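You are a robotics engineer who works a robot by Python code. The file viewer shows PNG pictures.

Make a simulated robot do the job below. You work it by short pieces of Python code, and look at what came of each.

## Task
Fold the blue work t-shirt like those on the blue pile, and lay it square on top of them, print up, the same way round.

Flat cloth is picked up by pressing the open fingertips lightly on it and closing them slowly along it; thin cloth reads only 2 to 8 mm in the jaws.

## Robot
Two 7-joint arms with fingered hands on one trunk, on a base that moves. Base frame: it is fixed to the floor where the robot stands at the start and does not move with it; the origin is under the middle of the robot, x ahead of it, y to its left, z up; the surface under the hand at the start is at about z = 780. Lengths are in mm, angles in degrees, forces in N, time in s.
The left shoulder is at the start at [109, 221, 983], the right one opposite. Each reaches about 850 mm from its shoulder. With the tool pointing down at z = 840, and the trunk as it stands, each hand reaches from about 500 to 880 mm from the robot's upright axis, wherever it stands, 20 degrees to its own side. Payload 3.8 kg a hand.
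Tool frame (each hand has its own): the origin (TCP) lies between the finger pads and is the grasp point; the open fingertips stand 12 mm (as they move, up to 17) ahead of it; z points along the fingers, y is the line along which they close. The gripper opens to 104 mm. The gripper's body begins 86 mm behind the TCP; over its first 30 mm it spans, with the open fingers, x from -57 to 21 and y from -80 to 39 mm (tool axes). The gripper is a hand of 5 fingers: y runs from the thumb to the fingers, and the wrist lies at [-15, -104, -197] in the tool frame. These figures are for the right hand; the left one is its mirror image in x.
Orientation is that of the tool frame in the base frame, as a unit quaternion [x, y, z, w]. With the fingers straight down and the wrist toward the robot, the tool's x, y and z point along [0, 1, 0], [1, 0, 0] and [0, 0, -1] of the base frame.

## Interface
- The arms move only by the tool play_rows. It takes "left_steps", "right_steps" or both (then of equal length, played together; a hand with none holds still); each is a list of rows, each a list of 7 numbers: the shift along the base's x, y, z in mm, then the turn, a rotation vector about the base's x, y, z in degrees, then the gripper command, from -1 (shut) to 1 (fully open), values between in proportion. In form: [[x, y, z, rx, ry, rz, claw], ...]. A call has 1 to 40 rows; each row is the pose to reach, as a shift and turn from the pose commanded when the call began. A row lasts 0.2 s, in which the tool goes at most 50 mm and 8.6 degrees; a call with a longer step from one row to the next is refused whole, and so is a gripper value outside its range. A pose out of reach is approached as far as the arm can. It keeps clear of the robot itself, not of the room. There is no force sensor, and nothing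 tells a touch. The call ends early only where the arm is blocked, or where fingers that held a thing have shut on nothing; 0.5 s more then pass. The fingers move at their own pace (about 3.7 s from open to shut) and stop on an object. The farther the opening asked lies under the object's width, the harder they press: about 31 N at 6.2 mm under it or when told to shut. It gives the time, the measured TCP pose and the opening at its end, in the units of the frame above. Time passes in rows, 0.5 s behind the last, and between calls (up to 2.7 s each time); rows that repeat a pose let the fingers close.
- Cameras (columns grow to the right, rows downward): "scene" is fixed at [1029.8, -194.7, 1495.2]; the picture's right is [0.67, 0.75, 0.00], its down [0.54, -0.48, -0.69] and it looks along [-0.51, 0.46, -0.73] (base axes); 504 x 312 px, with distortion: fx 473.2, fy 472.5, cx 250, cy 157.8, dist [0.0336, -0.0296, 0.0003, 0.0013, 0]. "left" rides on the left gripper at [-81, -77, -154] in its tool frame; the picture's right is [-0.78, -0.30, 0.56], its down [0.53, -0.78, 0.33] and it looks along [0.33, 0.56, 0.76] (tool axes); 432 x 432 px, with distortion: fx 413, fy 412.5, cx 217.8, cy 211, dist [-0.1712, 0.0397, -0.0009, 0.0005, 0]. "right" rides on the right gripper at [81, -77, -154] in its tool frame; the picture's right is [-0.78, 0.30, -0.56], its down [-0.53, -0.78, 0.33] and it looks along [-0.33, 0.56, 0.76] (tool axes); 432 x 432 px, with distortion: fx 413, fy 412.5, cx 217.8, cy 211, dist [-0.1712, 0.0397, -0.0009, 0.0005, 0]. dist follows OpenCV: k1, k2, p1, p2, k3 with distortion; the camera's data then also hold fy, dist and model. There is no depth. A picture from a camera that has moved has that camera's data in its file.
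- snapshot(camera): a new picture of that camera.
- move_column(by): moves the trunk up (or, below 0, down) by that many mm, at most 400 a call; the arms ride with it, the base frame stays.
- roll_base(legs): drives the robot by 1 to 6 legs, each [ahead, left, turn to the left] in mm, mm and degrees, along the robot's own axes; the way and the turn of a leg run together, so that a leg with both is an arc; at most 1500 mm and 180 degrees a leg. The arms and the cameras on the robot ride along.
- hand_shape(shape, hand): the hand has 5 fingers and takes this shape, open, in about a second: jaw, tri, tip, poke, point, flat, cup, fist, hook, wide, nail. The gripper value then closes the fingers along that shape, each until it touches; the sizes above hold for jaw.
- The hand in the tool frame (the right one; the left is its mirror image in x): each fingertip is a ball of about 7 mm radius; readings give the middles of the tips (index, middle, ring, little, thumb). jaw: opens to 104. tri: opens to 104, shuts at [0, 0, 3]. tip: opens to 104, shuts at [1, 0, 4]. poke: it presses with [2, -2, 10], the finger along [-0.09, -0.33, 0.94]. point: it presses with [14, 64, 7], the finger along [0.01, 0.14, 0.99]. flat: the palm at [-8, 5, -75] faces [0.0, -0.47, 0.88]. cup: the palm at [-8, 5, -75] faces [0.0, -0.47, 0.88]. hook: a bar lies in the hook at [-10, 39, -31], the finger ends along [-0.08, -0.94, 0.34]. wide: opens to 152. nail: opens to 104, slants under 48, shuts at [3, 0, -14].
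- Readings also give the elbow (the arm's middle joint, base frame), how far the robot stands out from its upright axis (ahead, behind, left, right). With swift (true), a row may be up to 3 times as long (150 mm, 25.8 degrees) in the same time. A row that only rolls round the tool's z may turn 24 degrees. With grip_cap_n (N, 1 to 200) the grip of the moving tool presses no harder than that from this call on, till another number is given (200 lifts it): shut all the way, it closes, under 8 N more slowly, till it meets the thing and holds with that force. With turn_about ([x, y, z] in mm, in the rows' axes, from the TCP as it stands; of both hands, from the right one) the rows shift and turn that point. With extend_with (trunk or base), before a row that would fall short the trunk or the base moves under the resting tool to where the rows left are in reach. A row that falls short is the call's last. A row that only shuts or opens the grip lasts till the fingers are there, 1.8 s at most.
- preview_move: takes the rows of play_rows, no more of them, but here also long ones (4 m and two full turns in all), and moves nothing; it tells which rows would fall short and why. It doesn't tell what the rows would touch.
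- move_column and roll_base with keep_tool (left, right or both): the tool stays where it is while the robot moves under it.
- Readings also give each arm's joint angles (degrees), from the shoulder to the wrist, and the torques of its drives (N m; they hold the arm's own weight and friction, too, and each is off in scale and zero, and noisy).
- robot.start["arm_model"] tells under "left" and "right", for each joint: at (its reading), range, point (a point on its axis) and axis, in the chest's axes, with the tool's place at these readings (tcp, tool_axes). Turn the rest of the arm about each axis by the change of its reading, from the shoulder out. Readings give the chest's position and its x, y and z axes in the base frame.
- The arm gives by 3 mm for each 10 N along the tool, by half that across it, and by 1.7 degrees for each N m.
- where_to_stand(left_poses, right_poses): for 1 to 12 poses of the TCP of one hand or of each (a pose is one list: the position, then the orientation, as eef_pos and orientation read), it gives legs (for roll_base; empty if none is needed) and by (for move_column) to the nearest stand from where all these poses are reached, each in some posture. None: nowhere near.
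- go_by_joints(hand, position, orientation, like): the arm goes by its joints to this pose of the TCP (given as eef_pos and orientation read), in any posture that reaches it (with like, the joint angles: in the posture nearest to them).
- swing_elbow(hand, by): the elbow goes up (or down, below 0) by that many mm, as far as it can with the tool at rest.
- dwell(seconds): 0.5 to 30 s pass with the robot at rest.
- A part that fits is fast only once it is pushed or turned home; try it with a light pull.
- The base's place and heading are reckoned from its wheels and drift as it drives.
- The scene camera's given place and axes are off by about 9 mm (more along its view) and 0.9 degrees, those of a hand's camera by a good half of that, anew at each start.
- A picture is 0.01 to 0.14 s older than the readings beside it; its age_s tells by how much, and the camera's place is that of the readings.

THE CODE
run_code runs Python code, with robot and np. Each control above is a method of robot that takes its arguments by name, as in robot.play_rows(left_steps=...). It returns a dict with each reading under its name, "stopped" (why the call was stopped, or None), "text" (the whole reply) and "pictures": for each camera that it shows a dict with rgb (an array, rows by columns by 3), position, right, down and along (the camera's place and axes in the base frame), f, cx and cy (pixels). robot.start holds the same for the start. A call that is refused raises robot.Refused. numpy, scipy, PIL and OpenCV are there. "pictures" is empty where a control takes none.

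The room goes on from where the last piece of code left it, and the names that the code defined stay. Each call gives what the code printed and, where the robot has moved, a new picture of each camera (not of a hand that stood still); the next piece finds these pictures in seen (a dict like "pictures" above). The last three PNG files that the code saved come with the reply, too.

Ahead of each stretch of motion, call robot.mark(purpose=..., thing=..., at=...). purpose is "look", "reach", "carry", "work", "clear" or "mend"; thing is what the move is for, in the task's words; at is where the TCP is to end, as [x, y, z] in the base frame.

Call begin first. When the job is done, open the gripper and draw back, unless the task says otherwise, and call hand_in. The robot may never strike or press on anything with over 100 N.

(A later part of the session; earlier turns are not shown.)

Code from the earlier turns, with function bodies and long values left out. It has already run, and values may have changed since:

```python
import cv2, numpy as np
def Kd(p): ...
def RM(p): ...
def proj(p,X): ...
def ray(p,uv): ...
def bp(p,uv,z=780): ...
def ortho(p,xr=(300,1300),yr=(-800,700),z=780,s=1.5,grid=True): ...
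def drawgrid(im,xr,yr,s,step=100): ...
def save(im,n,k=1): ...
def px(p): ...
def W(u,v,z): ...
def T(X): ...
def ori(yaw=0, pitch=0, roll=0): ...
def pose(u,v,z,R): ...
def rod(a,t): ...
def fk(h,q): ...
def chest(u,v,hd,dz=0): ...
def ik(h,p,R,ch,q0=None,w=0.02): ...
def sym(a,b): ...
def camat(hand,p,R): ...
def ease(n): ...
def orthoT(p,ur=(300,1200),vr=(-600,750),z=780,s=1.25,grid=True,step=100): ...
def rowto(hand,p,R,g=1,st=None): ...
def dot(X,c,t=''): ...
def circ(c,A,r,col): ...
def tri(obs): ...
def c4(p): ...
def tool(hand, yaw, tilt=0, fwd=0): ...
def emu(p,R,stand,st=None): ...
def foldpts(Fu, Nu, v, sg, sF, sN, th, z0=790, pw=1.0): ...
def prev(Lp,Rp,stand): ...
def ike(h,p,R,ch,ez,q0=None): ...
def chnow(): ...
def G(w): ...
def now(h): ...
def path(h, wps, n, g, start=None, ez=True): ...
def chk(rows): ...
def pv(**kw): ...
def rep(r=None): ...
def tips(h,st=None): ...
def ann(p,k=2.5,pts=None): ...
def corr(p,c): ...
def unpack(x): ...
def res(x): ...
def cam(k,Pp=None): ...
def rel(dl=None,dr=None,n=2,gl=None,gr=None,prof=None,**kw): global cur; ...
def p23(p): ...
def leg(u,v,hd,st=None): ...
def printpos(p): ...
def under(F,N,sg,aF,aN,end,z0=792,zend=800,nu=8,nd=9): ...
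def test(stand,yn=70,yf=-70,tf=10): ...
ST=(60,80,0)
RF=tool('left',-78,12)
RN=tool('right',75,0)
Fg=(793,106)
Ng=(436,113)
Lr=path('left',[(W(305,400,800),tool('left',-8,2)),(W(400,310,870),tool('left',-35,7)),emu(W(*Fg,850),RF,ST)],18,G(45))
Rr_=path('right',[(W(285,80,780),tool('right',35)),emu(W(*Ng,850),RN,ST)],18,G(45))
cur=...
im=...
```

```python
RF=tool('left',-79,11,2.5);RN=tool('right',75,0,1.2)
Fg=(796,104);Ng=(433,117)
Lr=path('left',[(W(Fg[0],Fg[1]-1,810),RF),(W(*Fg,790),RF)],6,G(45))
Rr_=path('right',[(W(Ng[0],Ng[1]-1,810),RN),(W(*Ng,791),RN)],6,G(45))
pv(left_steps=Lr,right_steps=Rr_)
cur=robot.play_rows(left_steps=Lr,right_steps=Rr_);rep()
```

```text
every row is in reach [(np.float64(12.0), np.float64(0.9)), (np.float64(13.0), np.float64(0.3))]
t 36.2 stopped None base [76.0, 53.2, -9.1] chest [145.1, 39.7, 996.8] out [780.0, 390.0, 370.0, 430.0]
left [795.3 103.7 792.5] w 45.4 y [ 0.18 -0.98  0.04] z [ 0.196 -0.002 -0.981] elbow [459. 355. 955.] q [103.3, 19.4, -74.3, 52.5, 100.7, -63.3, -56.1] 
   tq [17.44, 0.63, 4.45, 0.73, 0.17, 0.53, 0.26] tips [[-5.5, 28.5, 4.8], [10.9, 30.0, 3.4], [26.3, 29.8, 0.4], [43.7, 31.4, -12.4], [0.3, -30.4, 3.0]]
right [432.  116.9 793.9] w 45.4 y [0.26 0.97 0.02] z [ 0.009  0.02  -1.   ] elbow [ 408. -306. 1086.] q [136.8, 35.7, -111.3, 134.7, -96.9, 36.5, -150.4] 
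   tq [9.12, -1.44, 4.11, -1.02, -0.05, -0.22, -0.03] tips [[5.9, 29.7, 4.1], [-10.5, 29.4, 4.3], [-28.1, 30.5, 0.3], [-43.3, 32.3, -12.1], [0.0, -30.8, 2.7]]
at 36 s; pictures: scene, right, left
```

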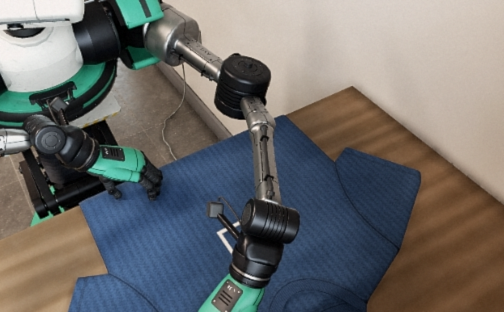

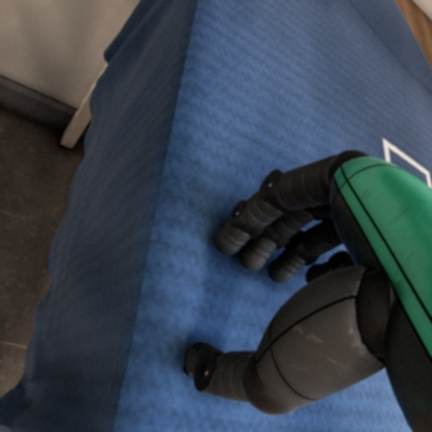

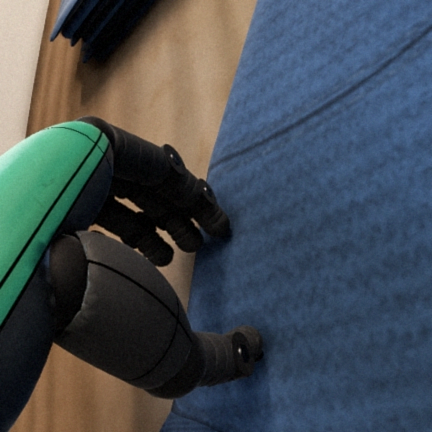

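```python
gs=list(np.linspace(G(45),-1,8)[1:])+[-1]
rel((0,0,-1),(0,0,-0.3),len(gs),gs,gs,prof=np.ones(len(gs)));rep()
def snaps(k=2.3,ks=('left','right','scene')):
    out={}
    for c in ks:
        out[c]=robot.snapshot(camera=c)['pictures'][c];save(out[c]['rgb'],c+'.png',k)
    return out
_=snaps()
```

```text
t 38.8 stopped None base [76.0, 53.2, -9.1] chest [145.4, 39.7, 996.5] out [780.0, 390.0, 370.0, 430.0]
left [794.6 103.2 793.1] w 4.0 y [ 0.18 -0.98  0.05] z [ 0.198 -0.009 -0.98 ] elbow [458. 357. 955.] q [103.1, 19.8, -74.1, 53.2, 100.8, -63.1, -56.0] 
   tq [16.8, 0.95, 4.2, 0.2, -0.14, 0.68, 0.16] tips [[-7.5, 9.8, 4.8], [11.6, 5.4, 2.8], [27.2, 5.0, 0.2], [43.0, 7.8, -12.3], [-1.7, 6.5, -4.4]]
right [432.3 117.3 793.4] w 6.5 y [0.26 0.97 0.03] z [ 0.011  0.023 -1.   ] elbow [ 407. -307. 1085.] q [136.7, 35.9, -111.4, 134.8, -97.5, 36.2, -150.2] 
   tq [9.16, -0.55, 4.94, -0.61, 0.25, -0.29, 0.03] tips [[4.0, 13.9, 4.4], [-10.5, 7.7, 2.9], [-28.7, 7.9, 1.5], [-42.7, 8.8, -11.3], [3.2, 1.7, -1.7]]
at 40 s; pictures: scene, right, left, left.png, right.png, scene.png
```

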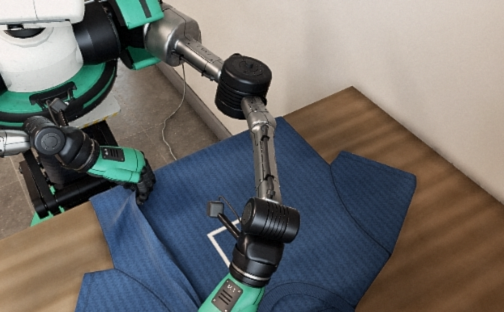

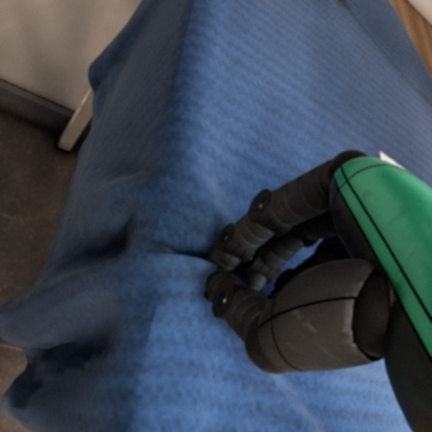

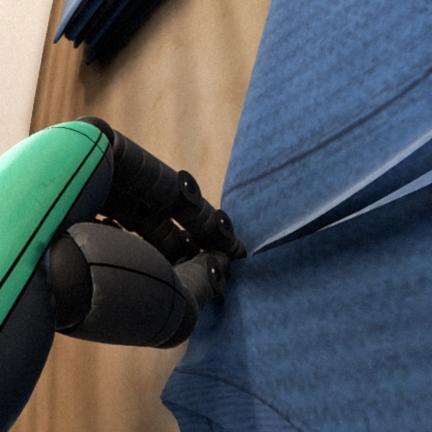

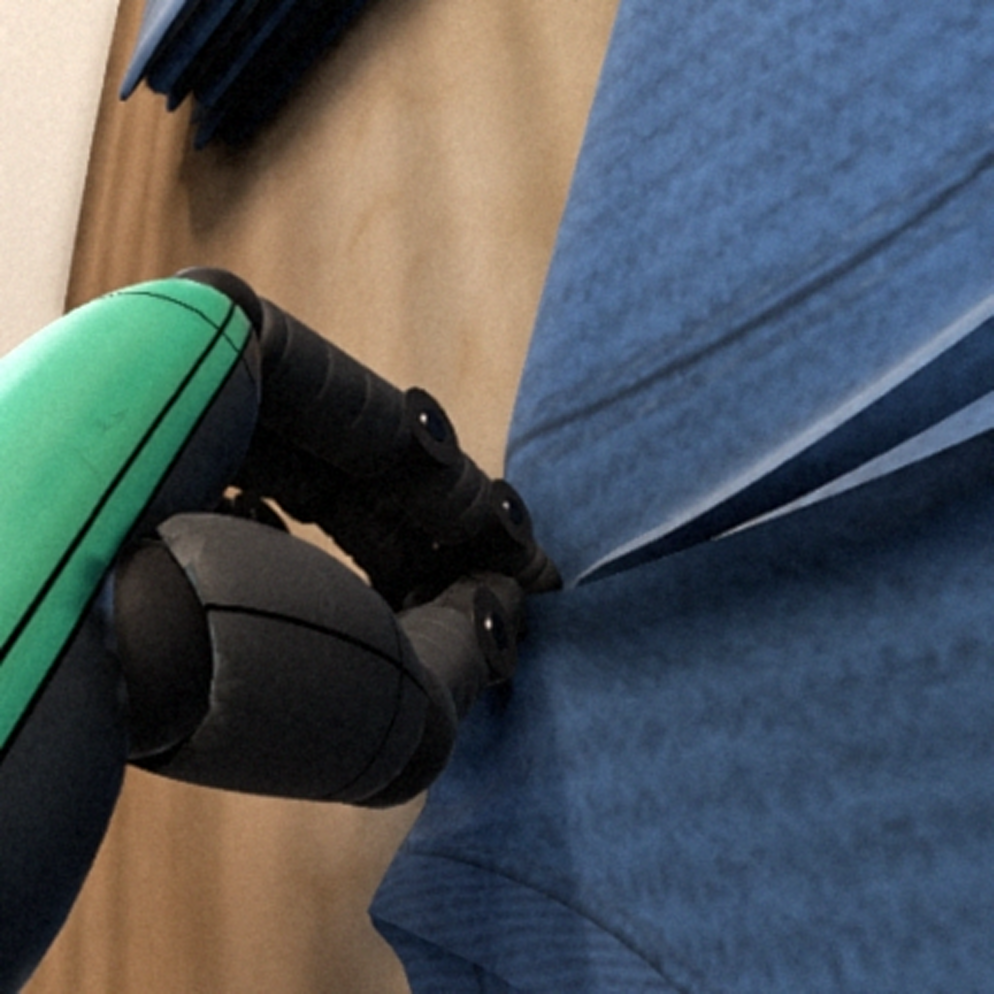

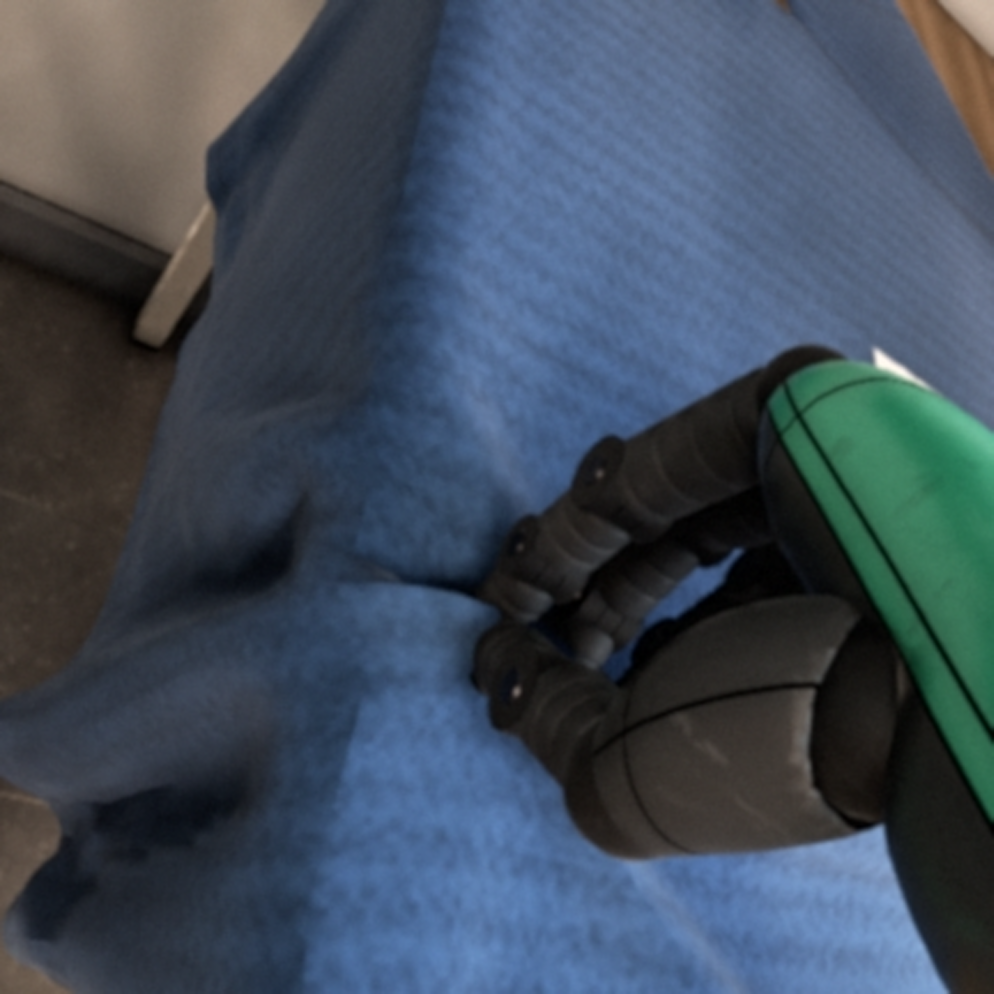

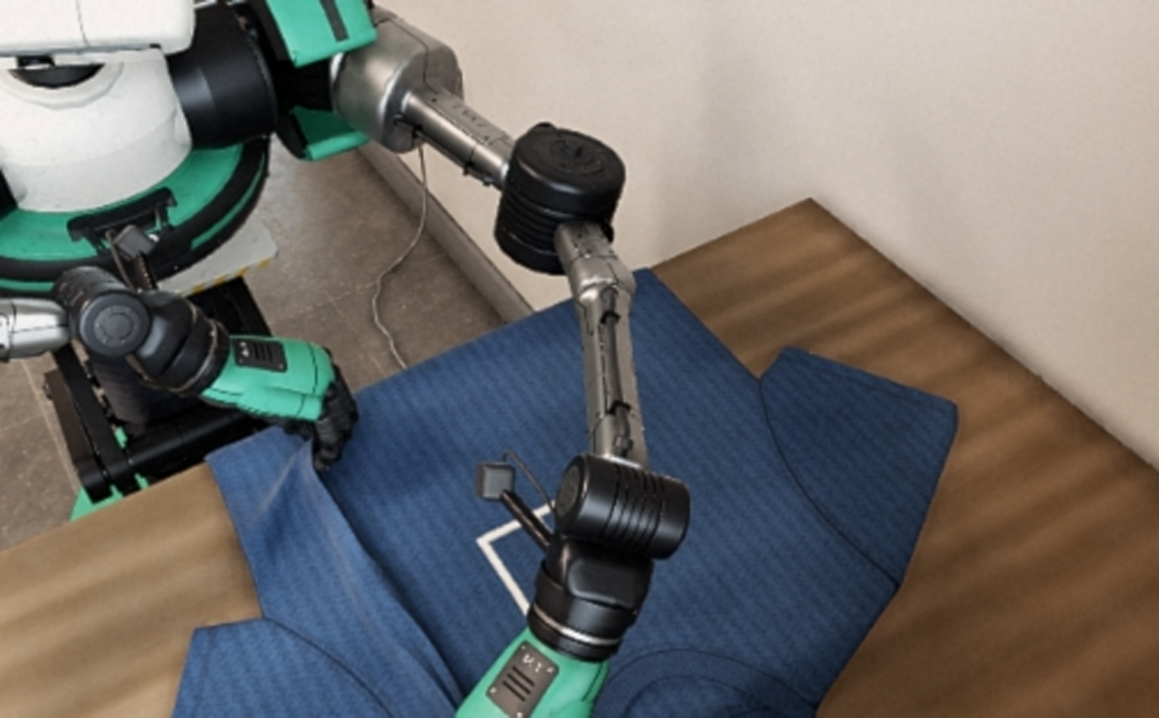

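```python
def rowsT(ds,g=-1,rots=None):
    gs=np.broadcast_to(g,(len(ds),))
    return [list(map(float,np.r_[W(*d),(np.zeros(3) if rots is None else rots[i]),gs[i]])) for i,d in enumerate(ds)]
aF=np.array([-36,258,263.]);aN=np.array([-27,225,195.])
ss=ease(14)
def liftp(a,s): return [a[0]*s,a[1]*s**1.12,a[2]*s]
Lr=rowsT([liftp(aF,s) for s in ss]);Rr_=rowsT([liftp(aN,s) for s in ss])
pv(left_steps=Lr,right_steps=Rr_)
robot.mark(purpose='work',thing='fold the right side of the blue work t-shirt under',at=list(map(float,W(796,74,800))))
cur=robot.play_rows(left_steps=Lr,right_steps=Rr_);rep()
_=snaps()
```

```text
left hand would fall short: row 14 (row 14: the arm is stretched; short by 10.0 mm and 0.0 degrees; no clear posture reaches the last pose from here; it does with the base 100.0 mm ahead and 0.0 to the left; it does with the tool turned by [0.0, -15.0, 1.0] degrees about the base axes; with extend_with the robot looks for a place from which the rows are in reach) [(np.float64(34.0), np.float64(0.0)), (np.float64(27.0), np.float64(0.0))]
t 43.8 stopped stopped in row 14 (left hand): the arm was blocked (arm near the other arm); the commanded pose is now the measured one base [76.1, 53.1, -9.1] chest [147.3, 39.2, 996.1] out [750.0, 390.0, 430.0, 350.0]
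left [ 764.9  328.9 1023.1] w 0.0 y [ 0.18 -0.98  0.05] z [ 0.198 -0.009 -0.98 ] elbow [ 414.  411. 1095.] q [136.8, 31.4, -100.3, 32.7, 135.5, -90.5, -75.0] 
   tq [18.69, -1.7, 3.84, -2.64, 0.47, 0.67, 0.21] tips [[-7.3, 9.5, 4.9], [11.7, 4.5, 2.3], [27.6, 1.2, 1.1], [42.1, 2.3, -11.9], [-0.4, 7.7, -3.1]]
right [409.9 312.5 963.6] w 0.0 y [0.26 0.97 0.02] z [ 0.007  0.02  -1.   ] elbow [ 413. -124. 1153.] q [146.0, -0.8, -87.4, 96.1, -71.5, 53.4, -152.1] 
   tq [11.1, 5.43, 8.19, -4.07, -0.14, -0.95, 0.08] tips [[6.8, 14.1, 5.8], [-12.3, 3.9, 2.1], [-28.3, 2.4, 1.4], [-43.2, 4.4, -11.7], [3.9, 2.5, -1.1]]
at 45 s; pictures: scene, right, left, left.png, right.png, scene.png
```

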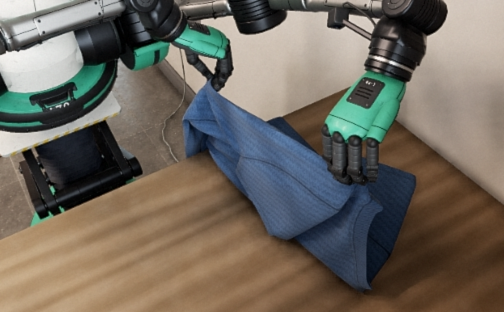

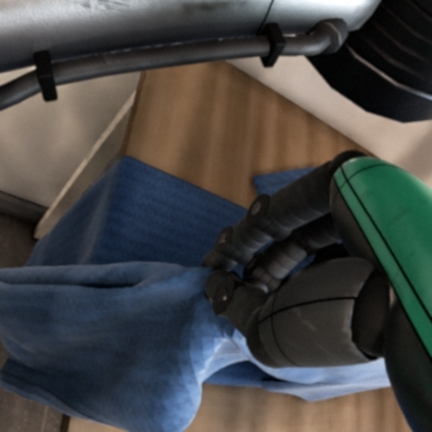

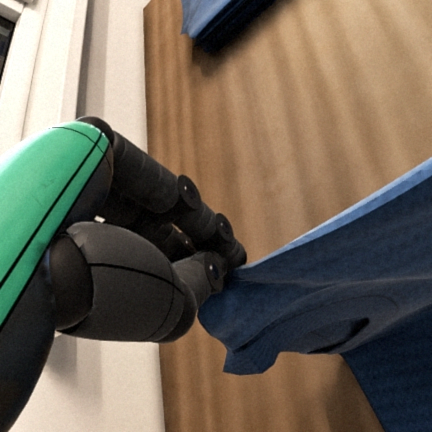

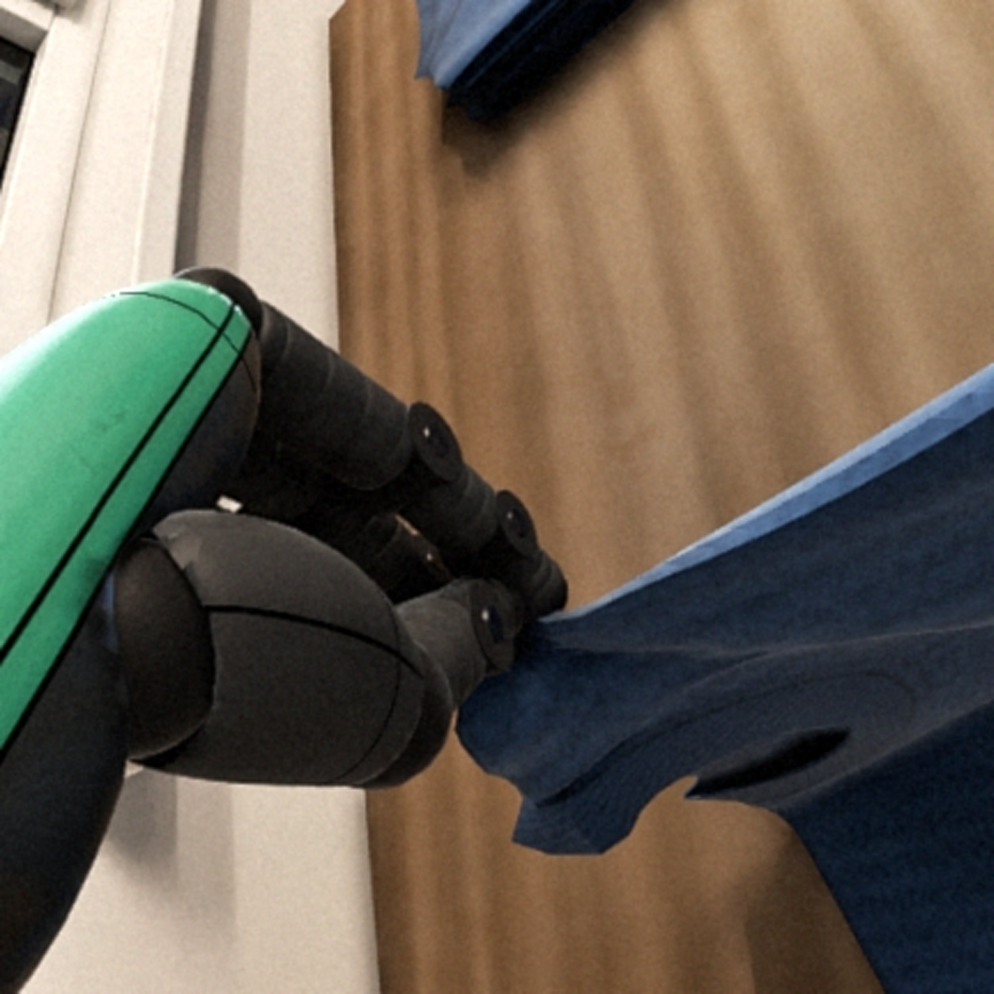

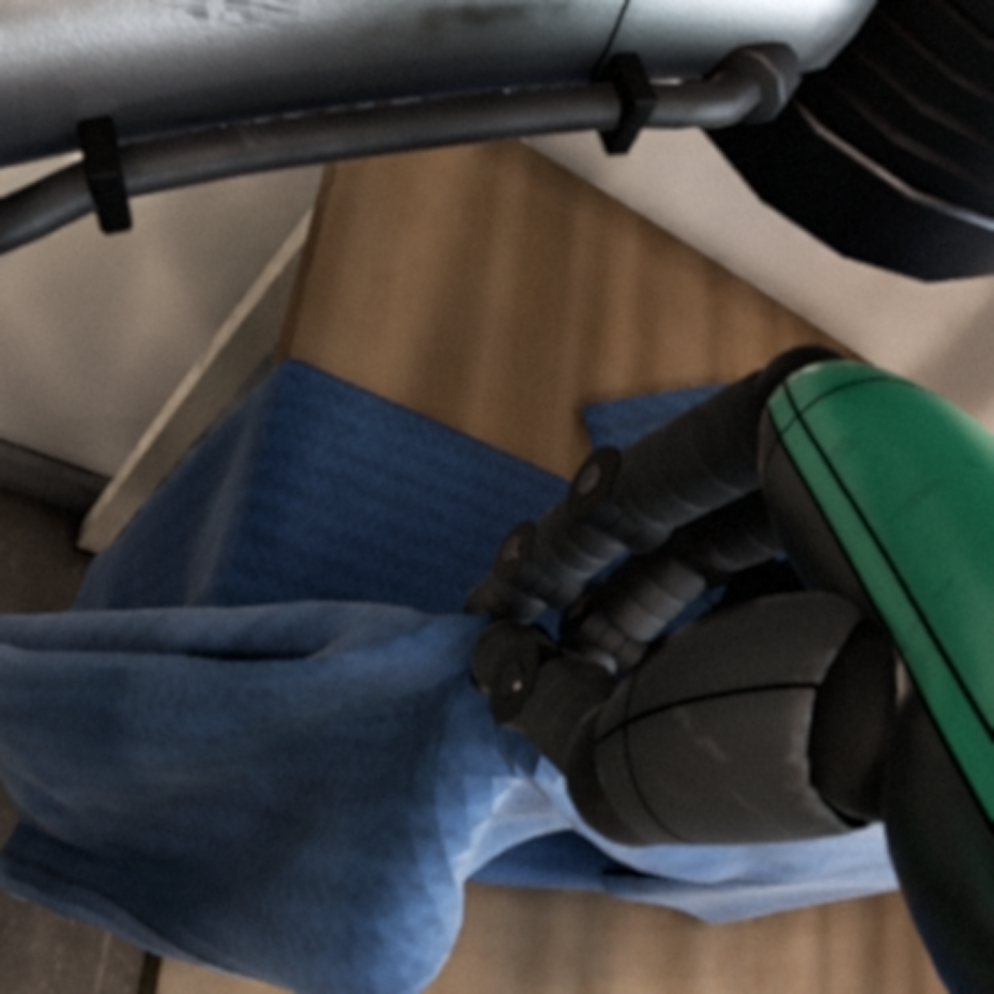

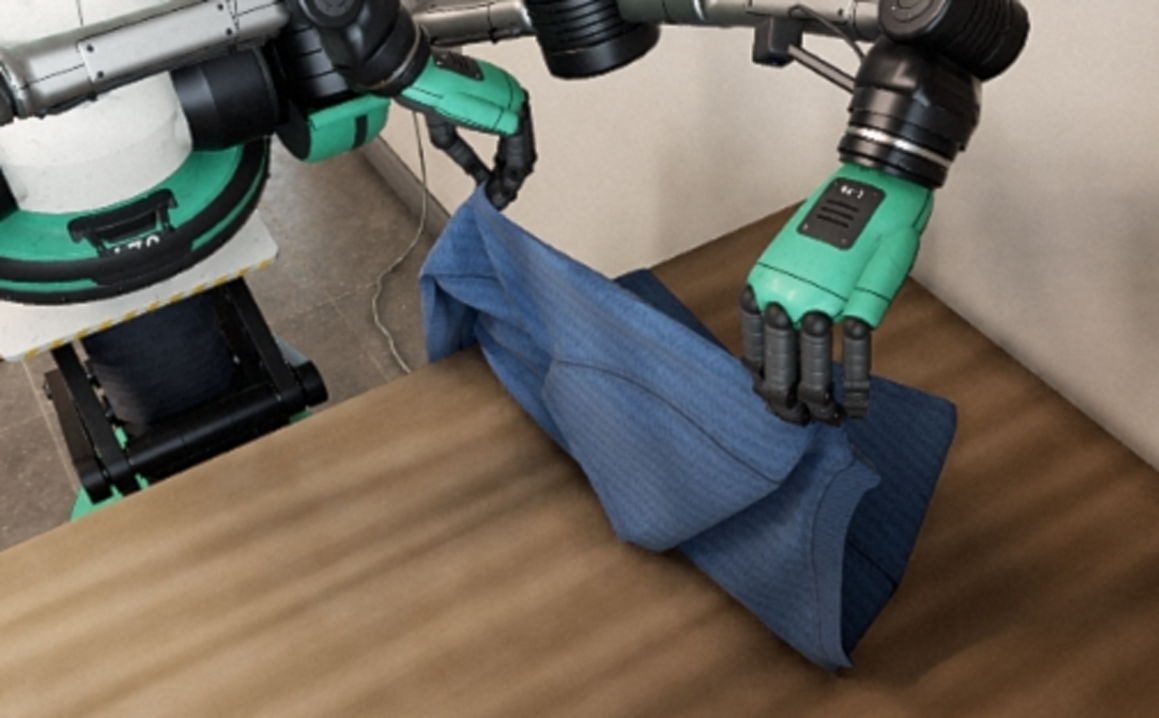

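```python
P6=dict(seen)
for nm,p in dict(tip=[662,552],tip2=[622,540],cuff=[545,400],armpit=[551,360],shoulder=[787,480],side=[475,308],collar=[835,675]).items():
    print(nm,[T(bp(cam('scene'),p23([p]),z))[0].round(0).tolist() for z in(783,810,840,870,900)])
X,e=tri([(cam('scene'),p23([622,540])),(cam('right'),p23([708,923]))]);print(T(X),e)
```

```text
tip [[689.0, 299.0, 783.0], [703.0, 287.0, 810.0], [718.0, 274.0, 840.0], [733.0, 260.0, 870.0], [748.0, 247.0, 900.0]]
tip2 [[663.0, 280.0, 783.0], [678.0, 268.0, 810.0], [694.0, 256.0, 840.0], [710.0, 243.0, 870.0], [726.0, 230.0, 900.0]]
cuff [[505.0, 308.0, 783.0], [525.0, 296.0, 810.0], [548.0, 282.0, 840.0], [571.0, 268.0, 870.0], [594.0, 254.0, 900.0]]
armpit [[466.0, 339.0, 783.0], [488.0, 325.0, 810.0], [513.0, 310.0, 840.0], [537.0, 295.0, 870.0], [562.0, 280.0, 900.0]]
shoulder [[689.0, 428.0, 783.0], [703.0, 411.0, 810.0], [718.0, 392.0, 840.0], [733.0, 373.0, 870.0], [748.0, 354.0, 900.0]]
side [[368.0, 315.0, 783.0], [394.0, 302.0, 810.0], [422.0, 288.0, 840.0], [451.0, 274.0, 870.0], [480.0, 260.0, 900.0]]
collar [[840.0, 340.0, 783.0], [848.0, 327.0, 810.0], [857.0, 311.0, 840.0], [866.0, 296.0, 870.0], [875.0, 281.0, 900.0]]
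[658.58607415 284.17315308 774.78546373] [[0.5, -0.3], [-0.3, 0.9]]
at 45 s; pictures: none, as the robot has not moved
```

```python
F0=T(cur['left_eef_pos']);N0=T(cur['right_eef_pos'])
F1=np.array([793,70,803.]);N1=np.array([432,83,804.])
ss=ease(17);Fs=[];Ns=[]
for s in ss:
    N=N0+(N1-N0)*s;F=F0+(F1-F0)*s
    N[0]=N0[0]-4*np.sin(np.pi*min(s/0.7,1))+(N1[0]-N0[0])*max(0,(s-0.55)/0.45)**1.5
    F[0]=N[0]+np.sqrt(361.5**2-(F[1]-N[1])**2-(F[2]-N[2])**2)
    Fs.append(F-F0);Ns.append(N-N0)
Lr=rowsT(Fs);Rr_=rowsT(Ns)
def ok(**kw):
    t=robot.preview_move(**kw)['text'];g=t.startswith('every row')
    print(' | '.join(l[:300] for l in t.split('\n') if 'fingertips' not in l),[tuple(map(float,chk(v))) for v in kw.values()]);return g
if ok(left_steps=Lr,right_steps=Rr_):
    cur=robot.play_rows(left_steps=Lr,right_steps=Rr_);rep()
    _=snaps()
```

```text
every row is in reach [(25.0, 0.0), (21.0, 0.0)]
t 50.7 stopped None base [76.0, 53.2, -9.1] chest [146.5, 39.8, 996.2] out [780.0, 390.0, 350.0, 460.0]
left [792.7  70.1 803.8] w 0.0 y [ 0.18 -0.98  0.05] z [ 0.198 -0.011 -0.98 ] elbow [ 461.  338. 1016.] q [118.7, 16.1, -104.7, 51.9, 130.0, -51.6, -59.0] 
   tq [19.8, 0.13, 6.06, -3.36, 0.3, 0.92, 0.15] tips [[-7.3, 9.5, 4.9], [11.7, 4.5, 2.3], [27.6, 1.2, 1.1], [42.1, 2.3, -11.9], [-0.4, 7.7, -3.1]]
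right [431.5  82.9 803.9] w 0.0 y [0.25 0.97 0.02] z [ 0.005  0.016 -1.   ] elbow [ 383. -344. 1075.] q [137.2, 44.7, -110.3, 138.4, -91.2, 39.3, -158.9] 
   tq [9.7, -0.13, 6.48, -2.05, -0.11, -0.88, 0.02] tips [[6.8, 14.1, 5.8], [-12.3, 3.9, 2.1], [-28.3, 2.4, 1.4], [-43.2, 4.4, -11.7], [3.9, 2.5, -1.1]]
at 51 s; pictures: scene, right, left, left.png, right.png, scene.png
```

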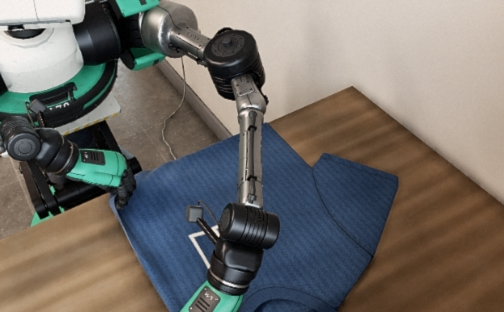

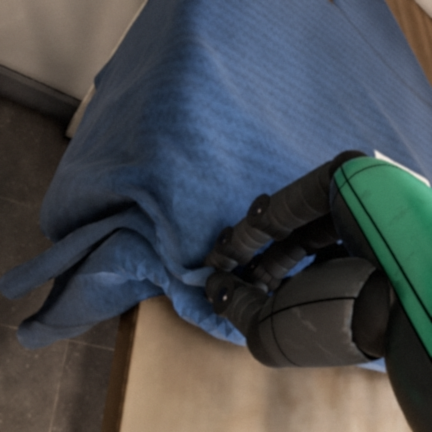

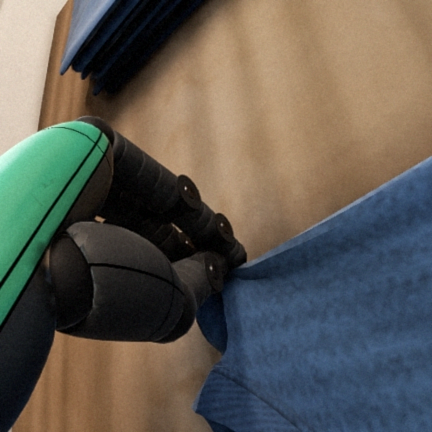

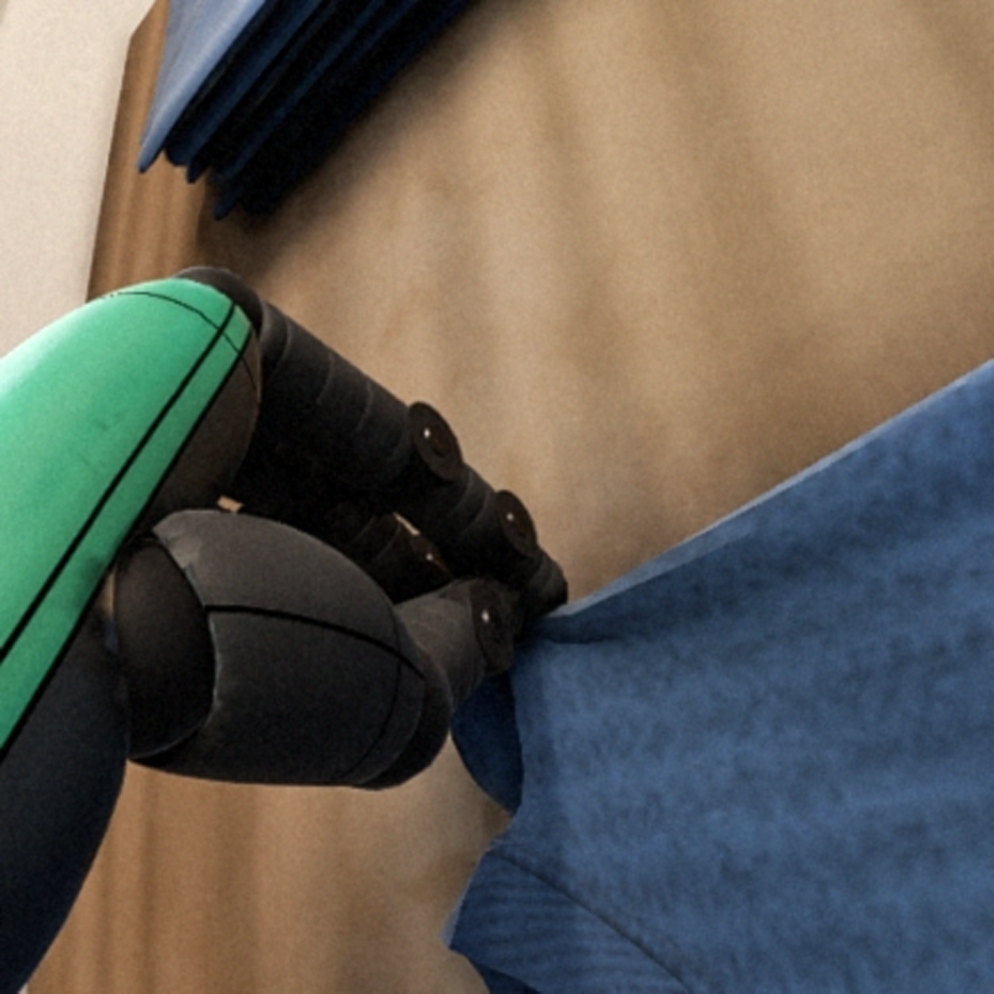

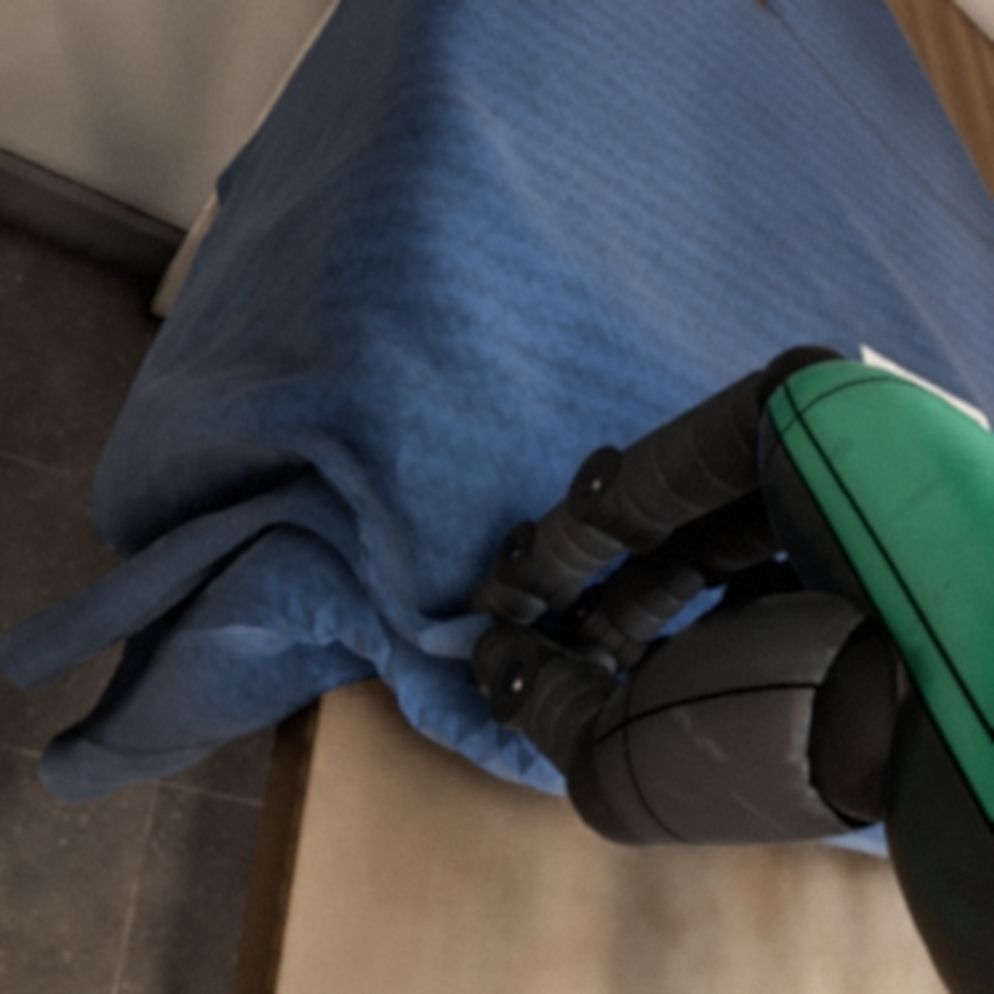

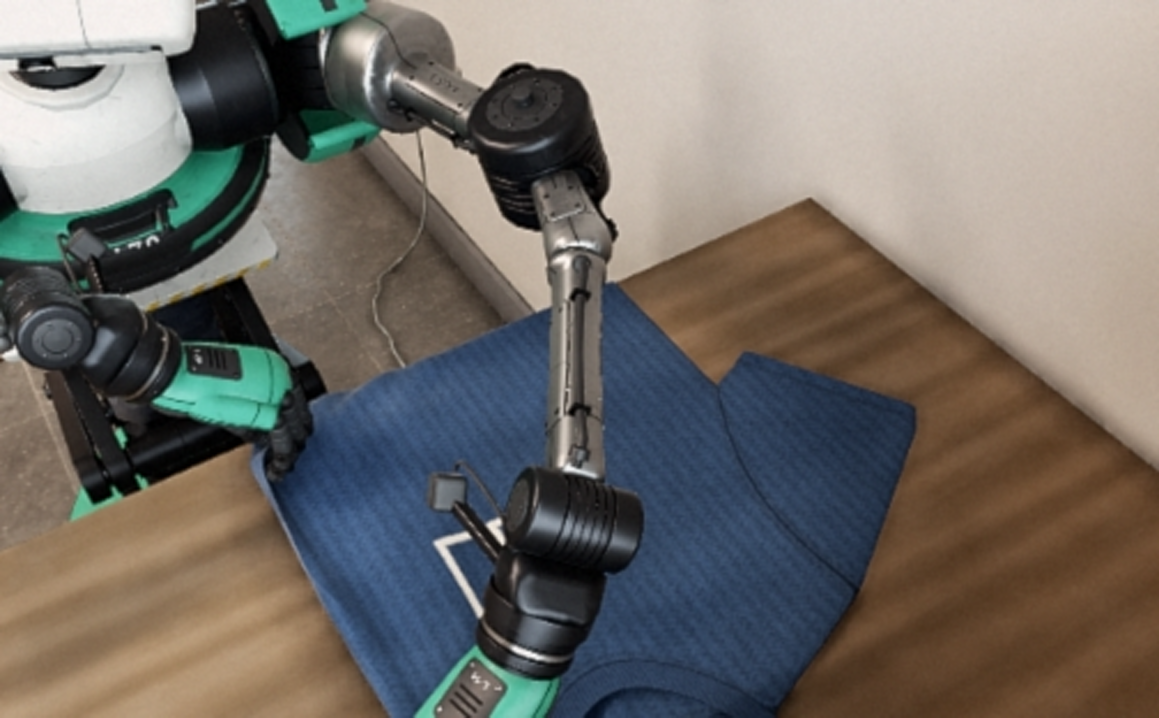

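```python
robot.mark(purpose='clear',thing='right fold of the blue work t-shirt',at=list(map(float,W(793,70,850))))
ds=[[0,0,0],[0,0,0],[0,0,2],[0,0,5],[0,0,9],[0,0,16],[0,0,28],[0,0,40],[0,0,46]]
gs=[G(12),G(22),G(32)]+[G(45)]*6
cur=robot.play_rows(left_steps=rowsT(ds,gs),right_steps=rowsT(ds,gs));rep()
P7=snaps()
```

```text
t 54.5 stopped None base [76.0, 53.2, -9.1] chest [146.6, 39.7, 996.1] out [780.0, 390.0, 350.0, 470.0]
left [793.1  69.6 849.2] w 44.3 y [ 0.18 -0.98  0.05] z [ 0.2   -0.011 -0.98 ] elbow [ 459.  334. 1037.] q [123.0, 15.3, -104.7, 50.3, 131.8, -55.6, -57.8] 
   tq [20.37, 0.66, 5.56, -2.92, 0.31, 0.7, 0.26] tips [[-6.7, 28.2, 3.7], [11.1, 29.5, 4.2], [27.9, 30.0, 1.0], [42.8, 31.5, -11.8], [0.5, -30.7, 3.2]]
right [431.1  82.9 850.1] w 44.6 y [0.26 0.97 0.02] z [ 0.005  0.016 -1.   ] elbow [ 372. -347. 1091.] q [141.7, 45.9, -104.9, 137.2, -79.8, 43.4, -163.3] 
   tq [10.02, -1.43, 6.58, -3.54, -0.09, -0.95, 0.0] tips [[5.7, 28.2, 4.6], [-10.9, 29.4, 3.9], [-26.5, 30.0, 0.7], [-42.8, 32.8, -12.4], [0.4, -29.6, 3.2]]
at 54 s; pictures: scene, right, left, left.png, right.png, scene.png
```

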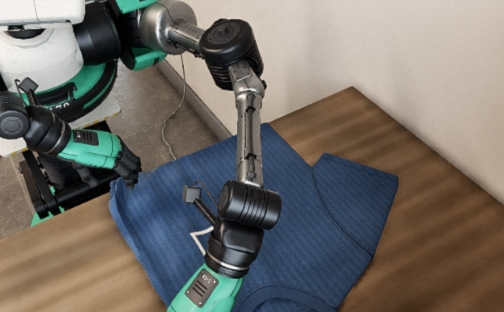

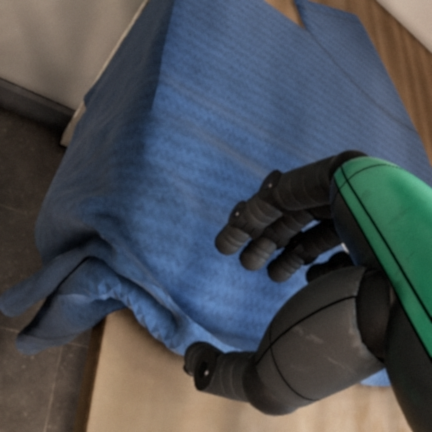

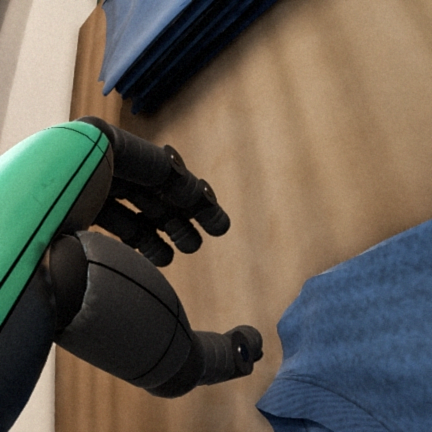

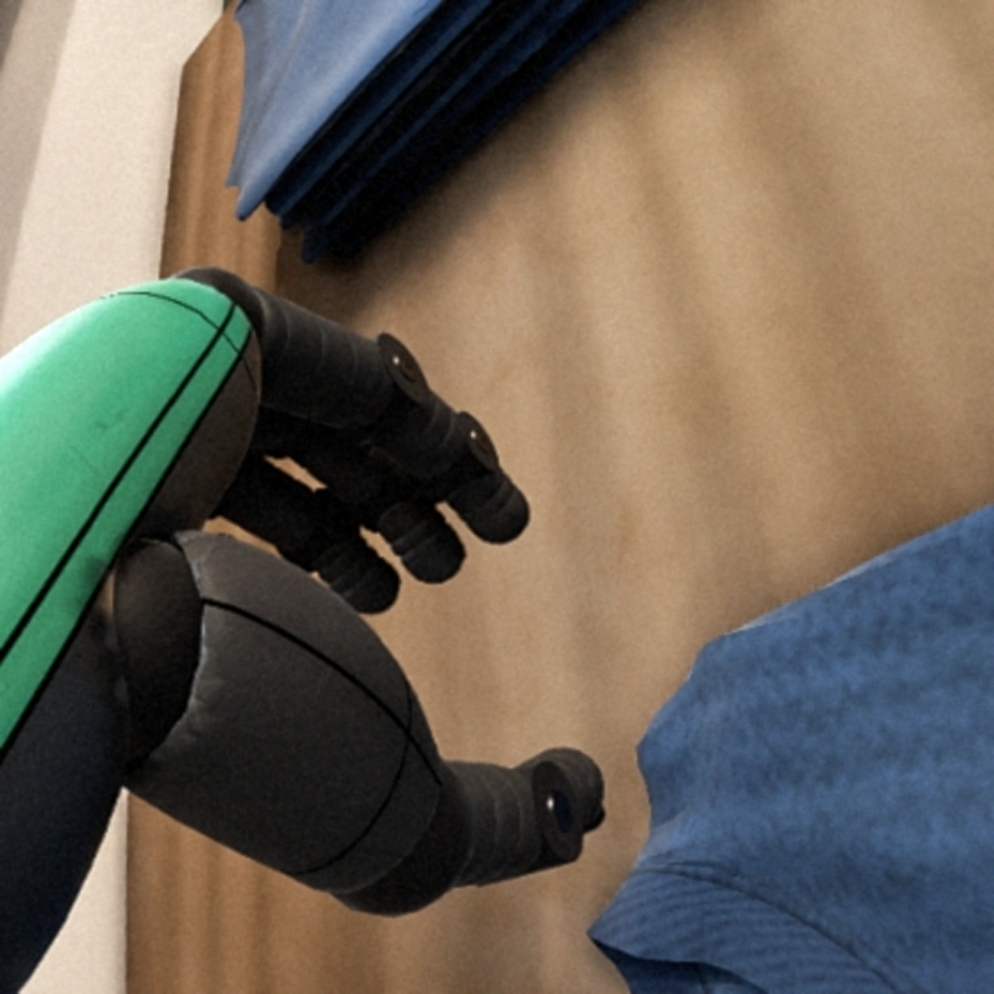

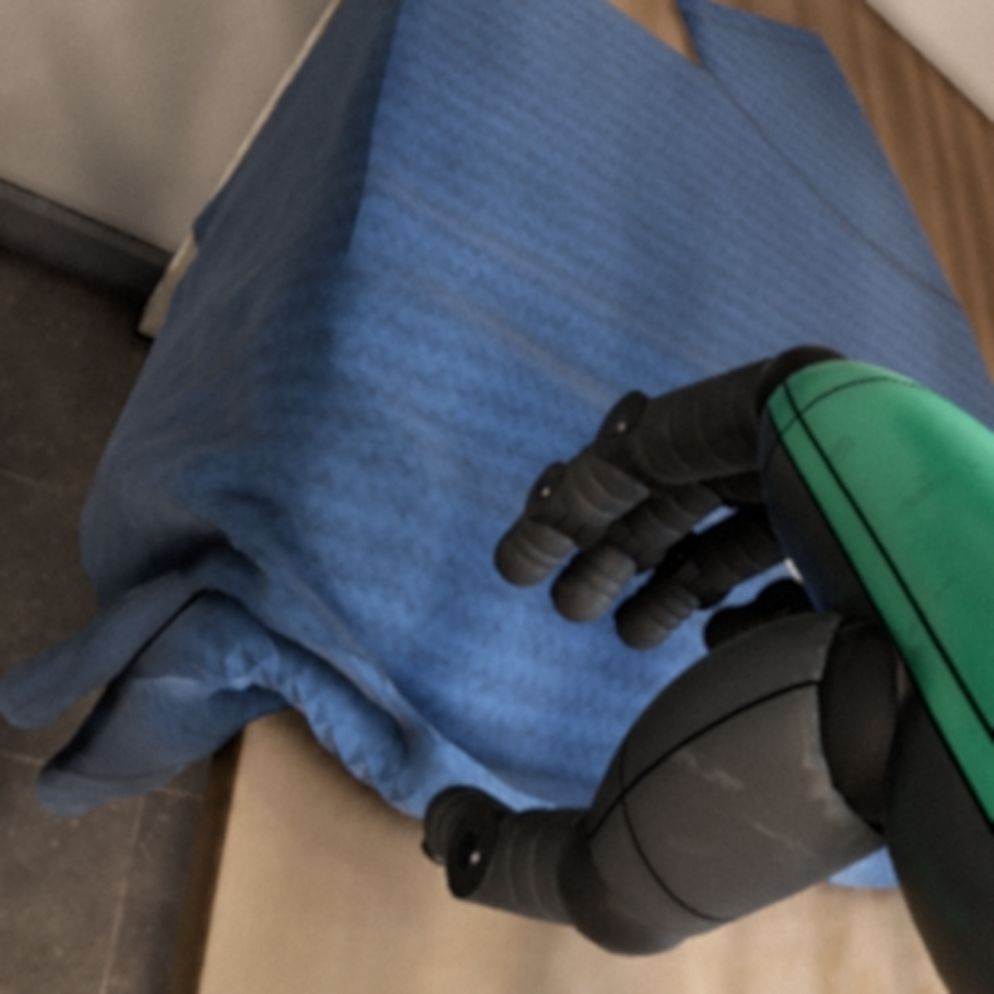

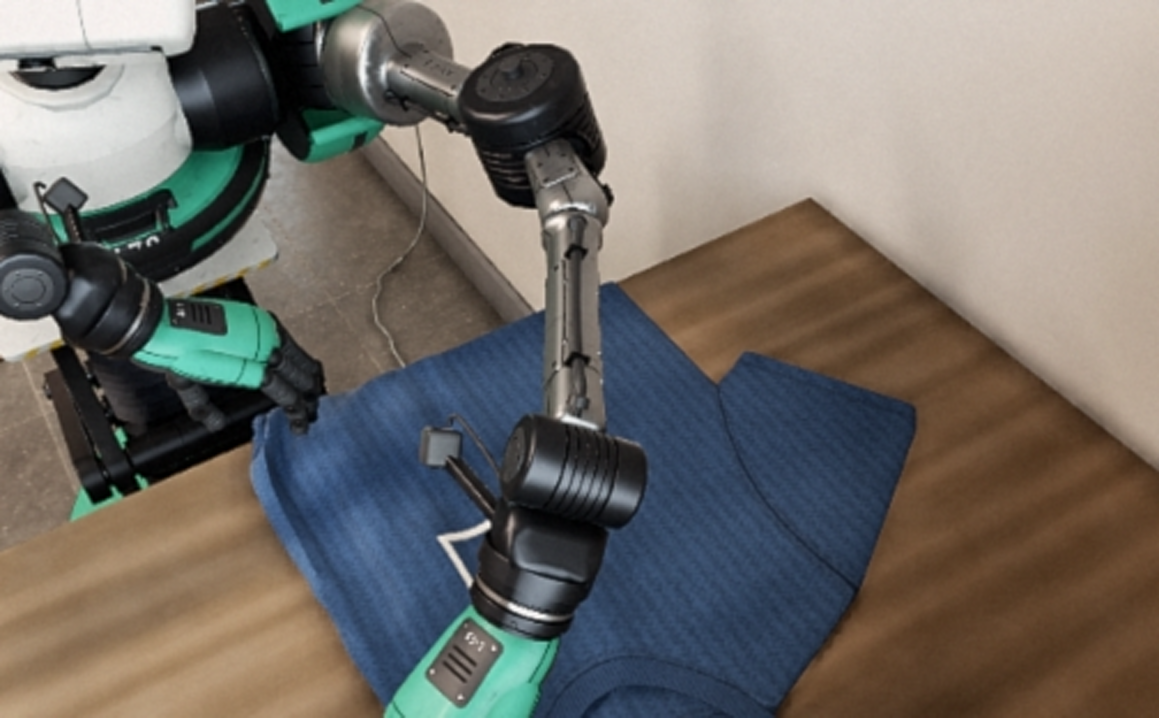

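```python
C7=dict(cur)
save(orthoT(cam('scene',P7),(330,920),(-30,640),z=785,s=0.65,step=50),'o.png')
a=orthoT(cam('right',P7),(300,700),(0,500),z=787,s=0.5,step=50)
save(a,'or.png')
def enh(im,g=0.6): return (255*(im/255.)**g).astype(np.uint8)
save(enh(P7['right']['rgb'][120:400,0:260]),'r.png',4)
print(T(bp(cam('left',P7),p23([[992,508],[720,638],[640,748],[590,935]]),787)).round(0))
```

```text
[[711.  61. 787.]
 [780.  63. 787.]
 [809.  82. 787.]
 [835. 123. 787.]]
at 54 s; pictures: o.png, or.png, r.png
```

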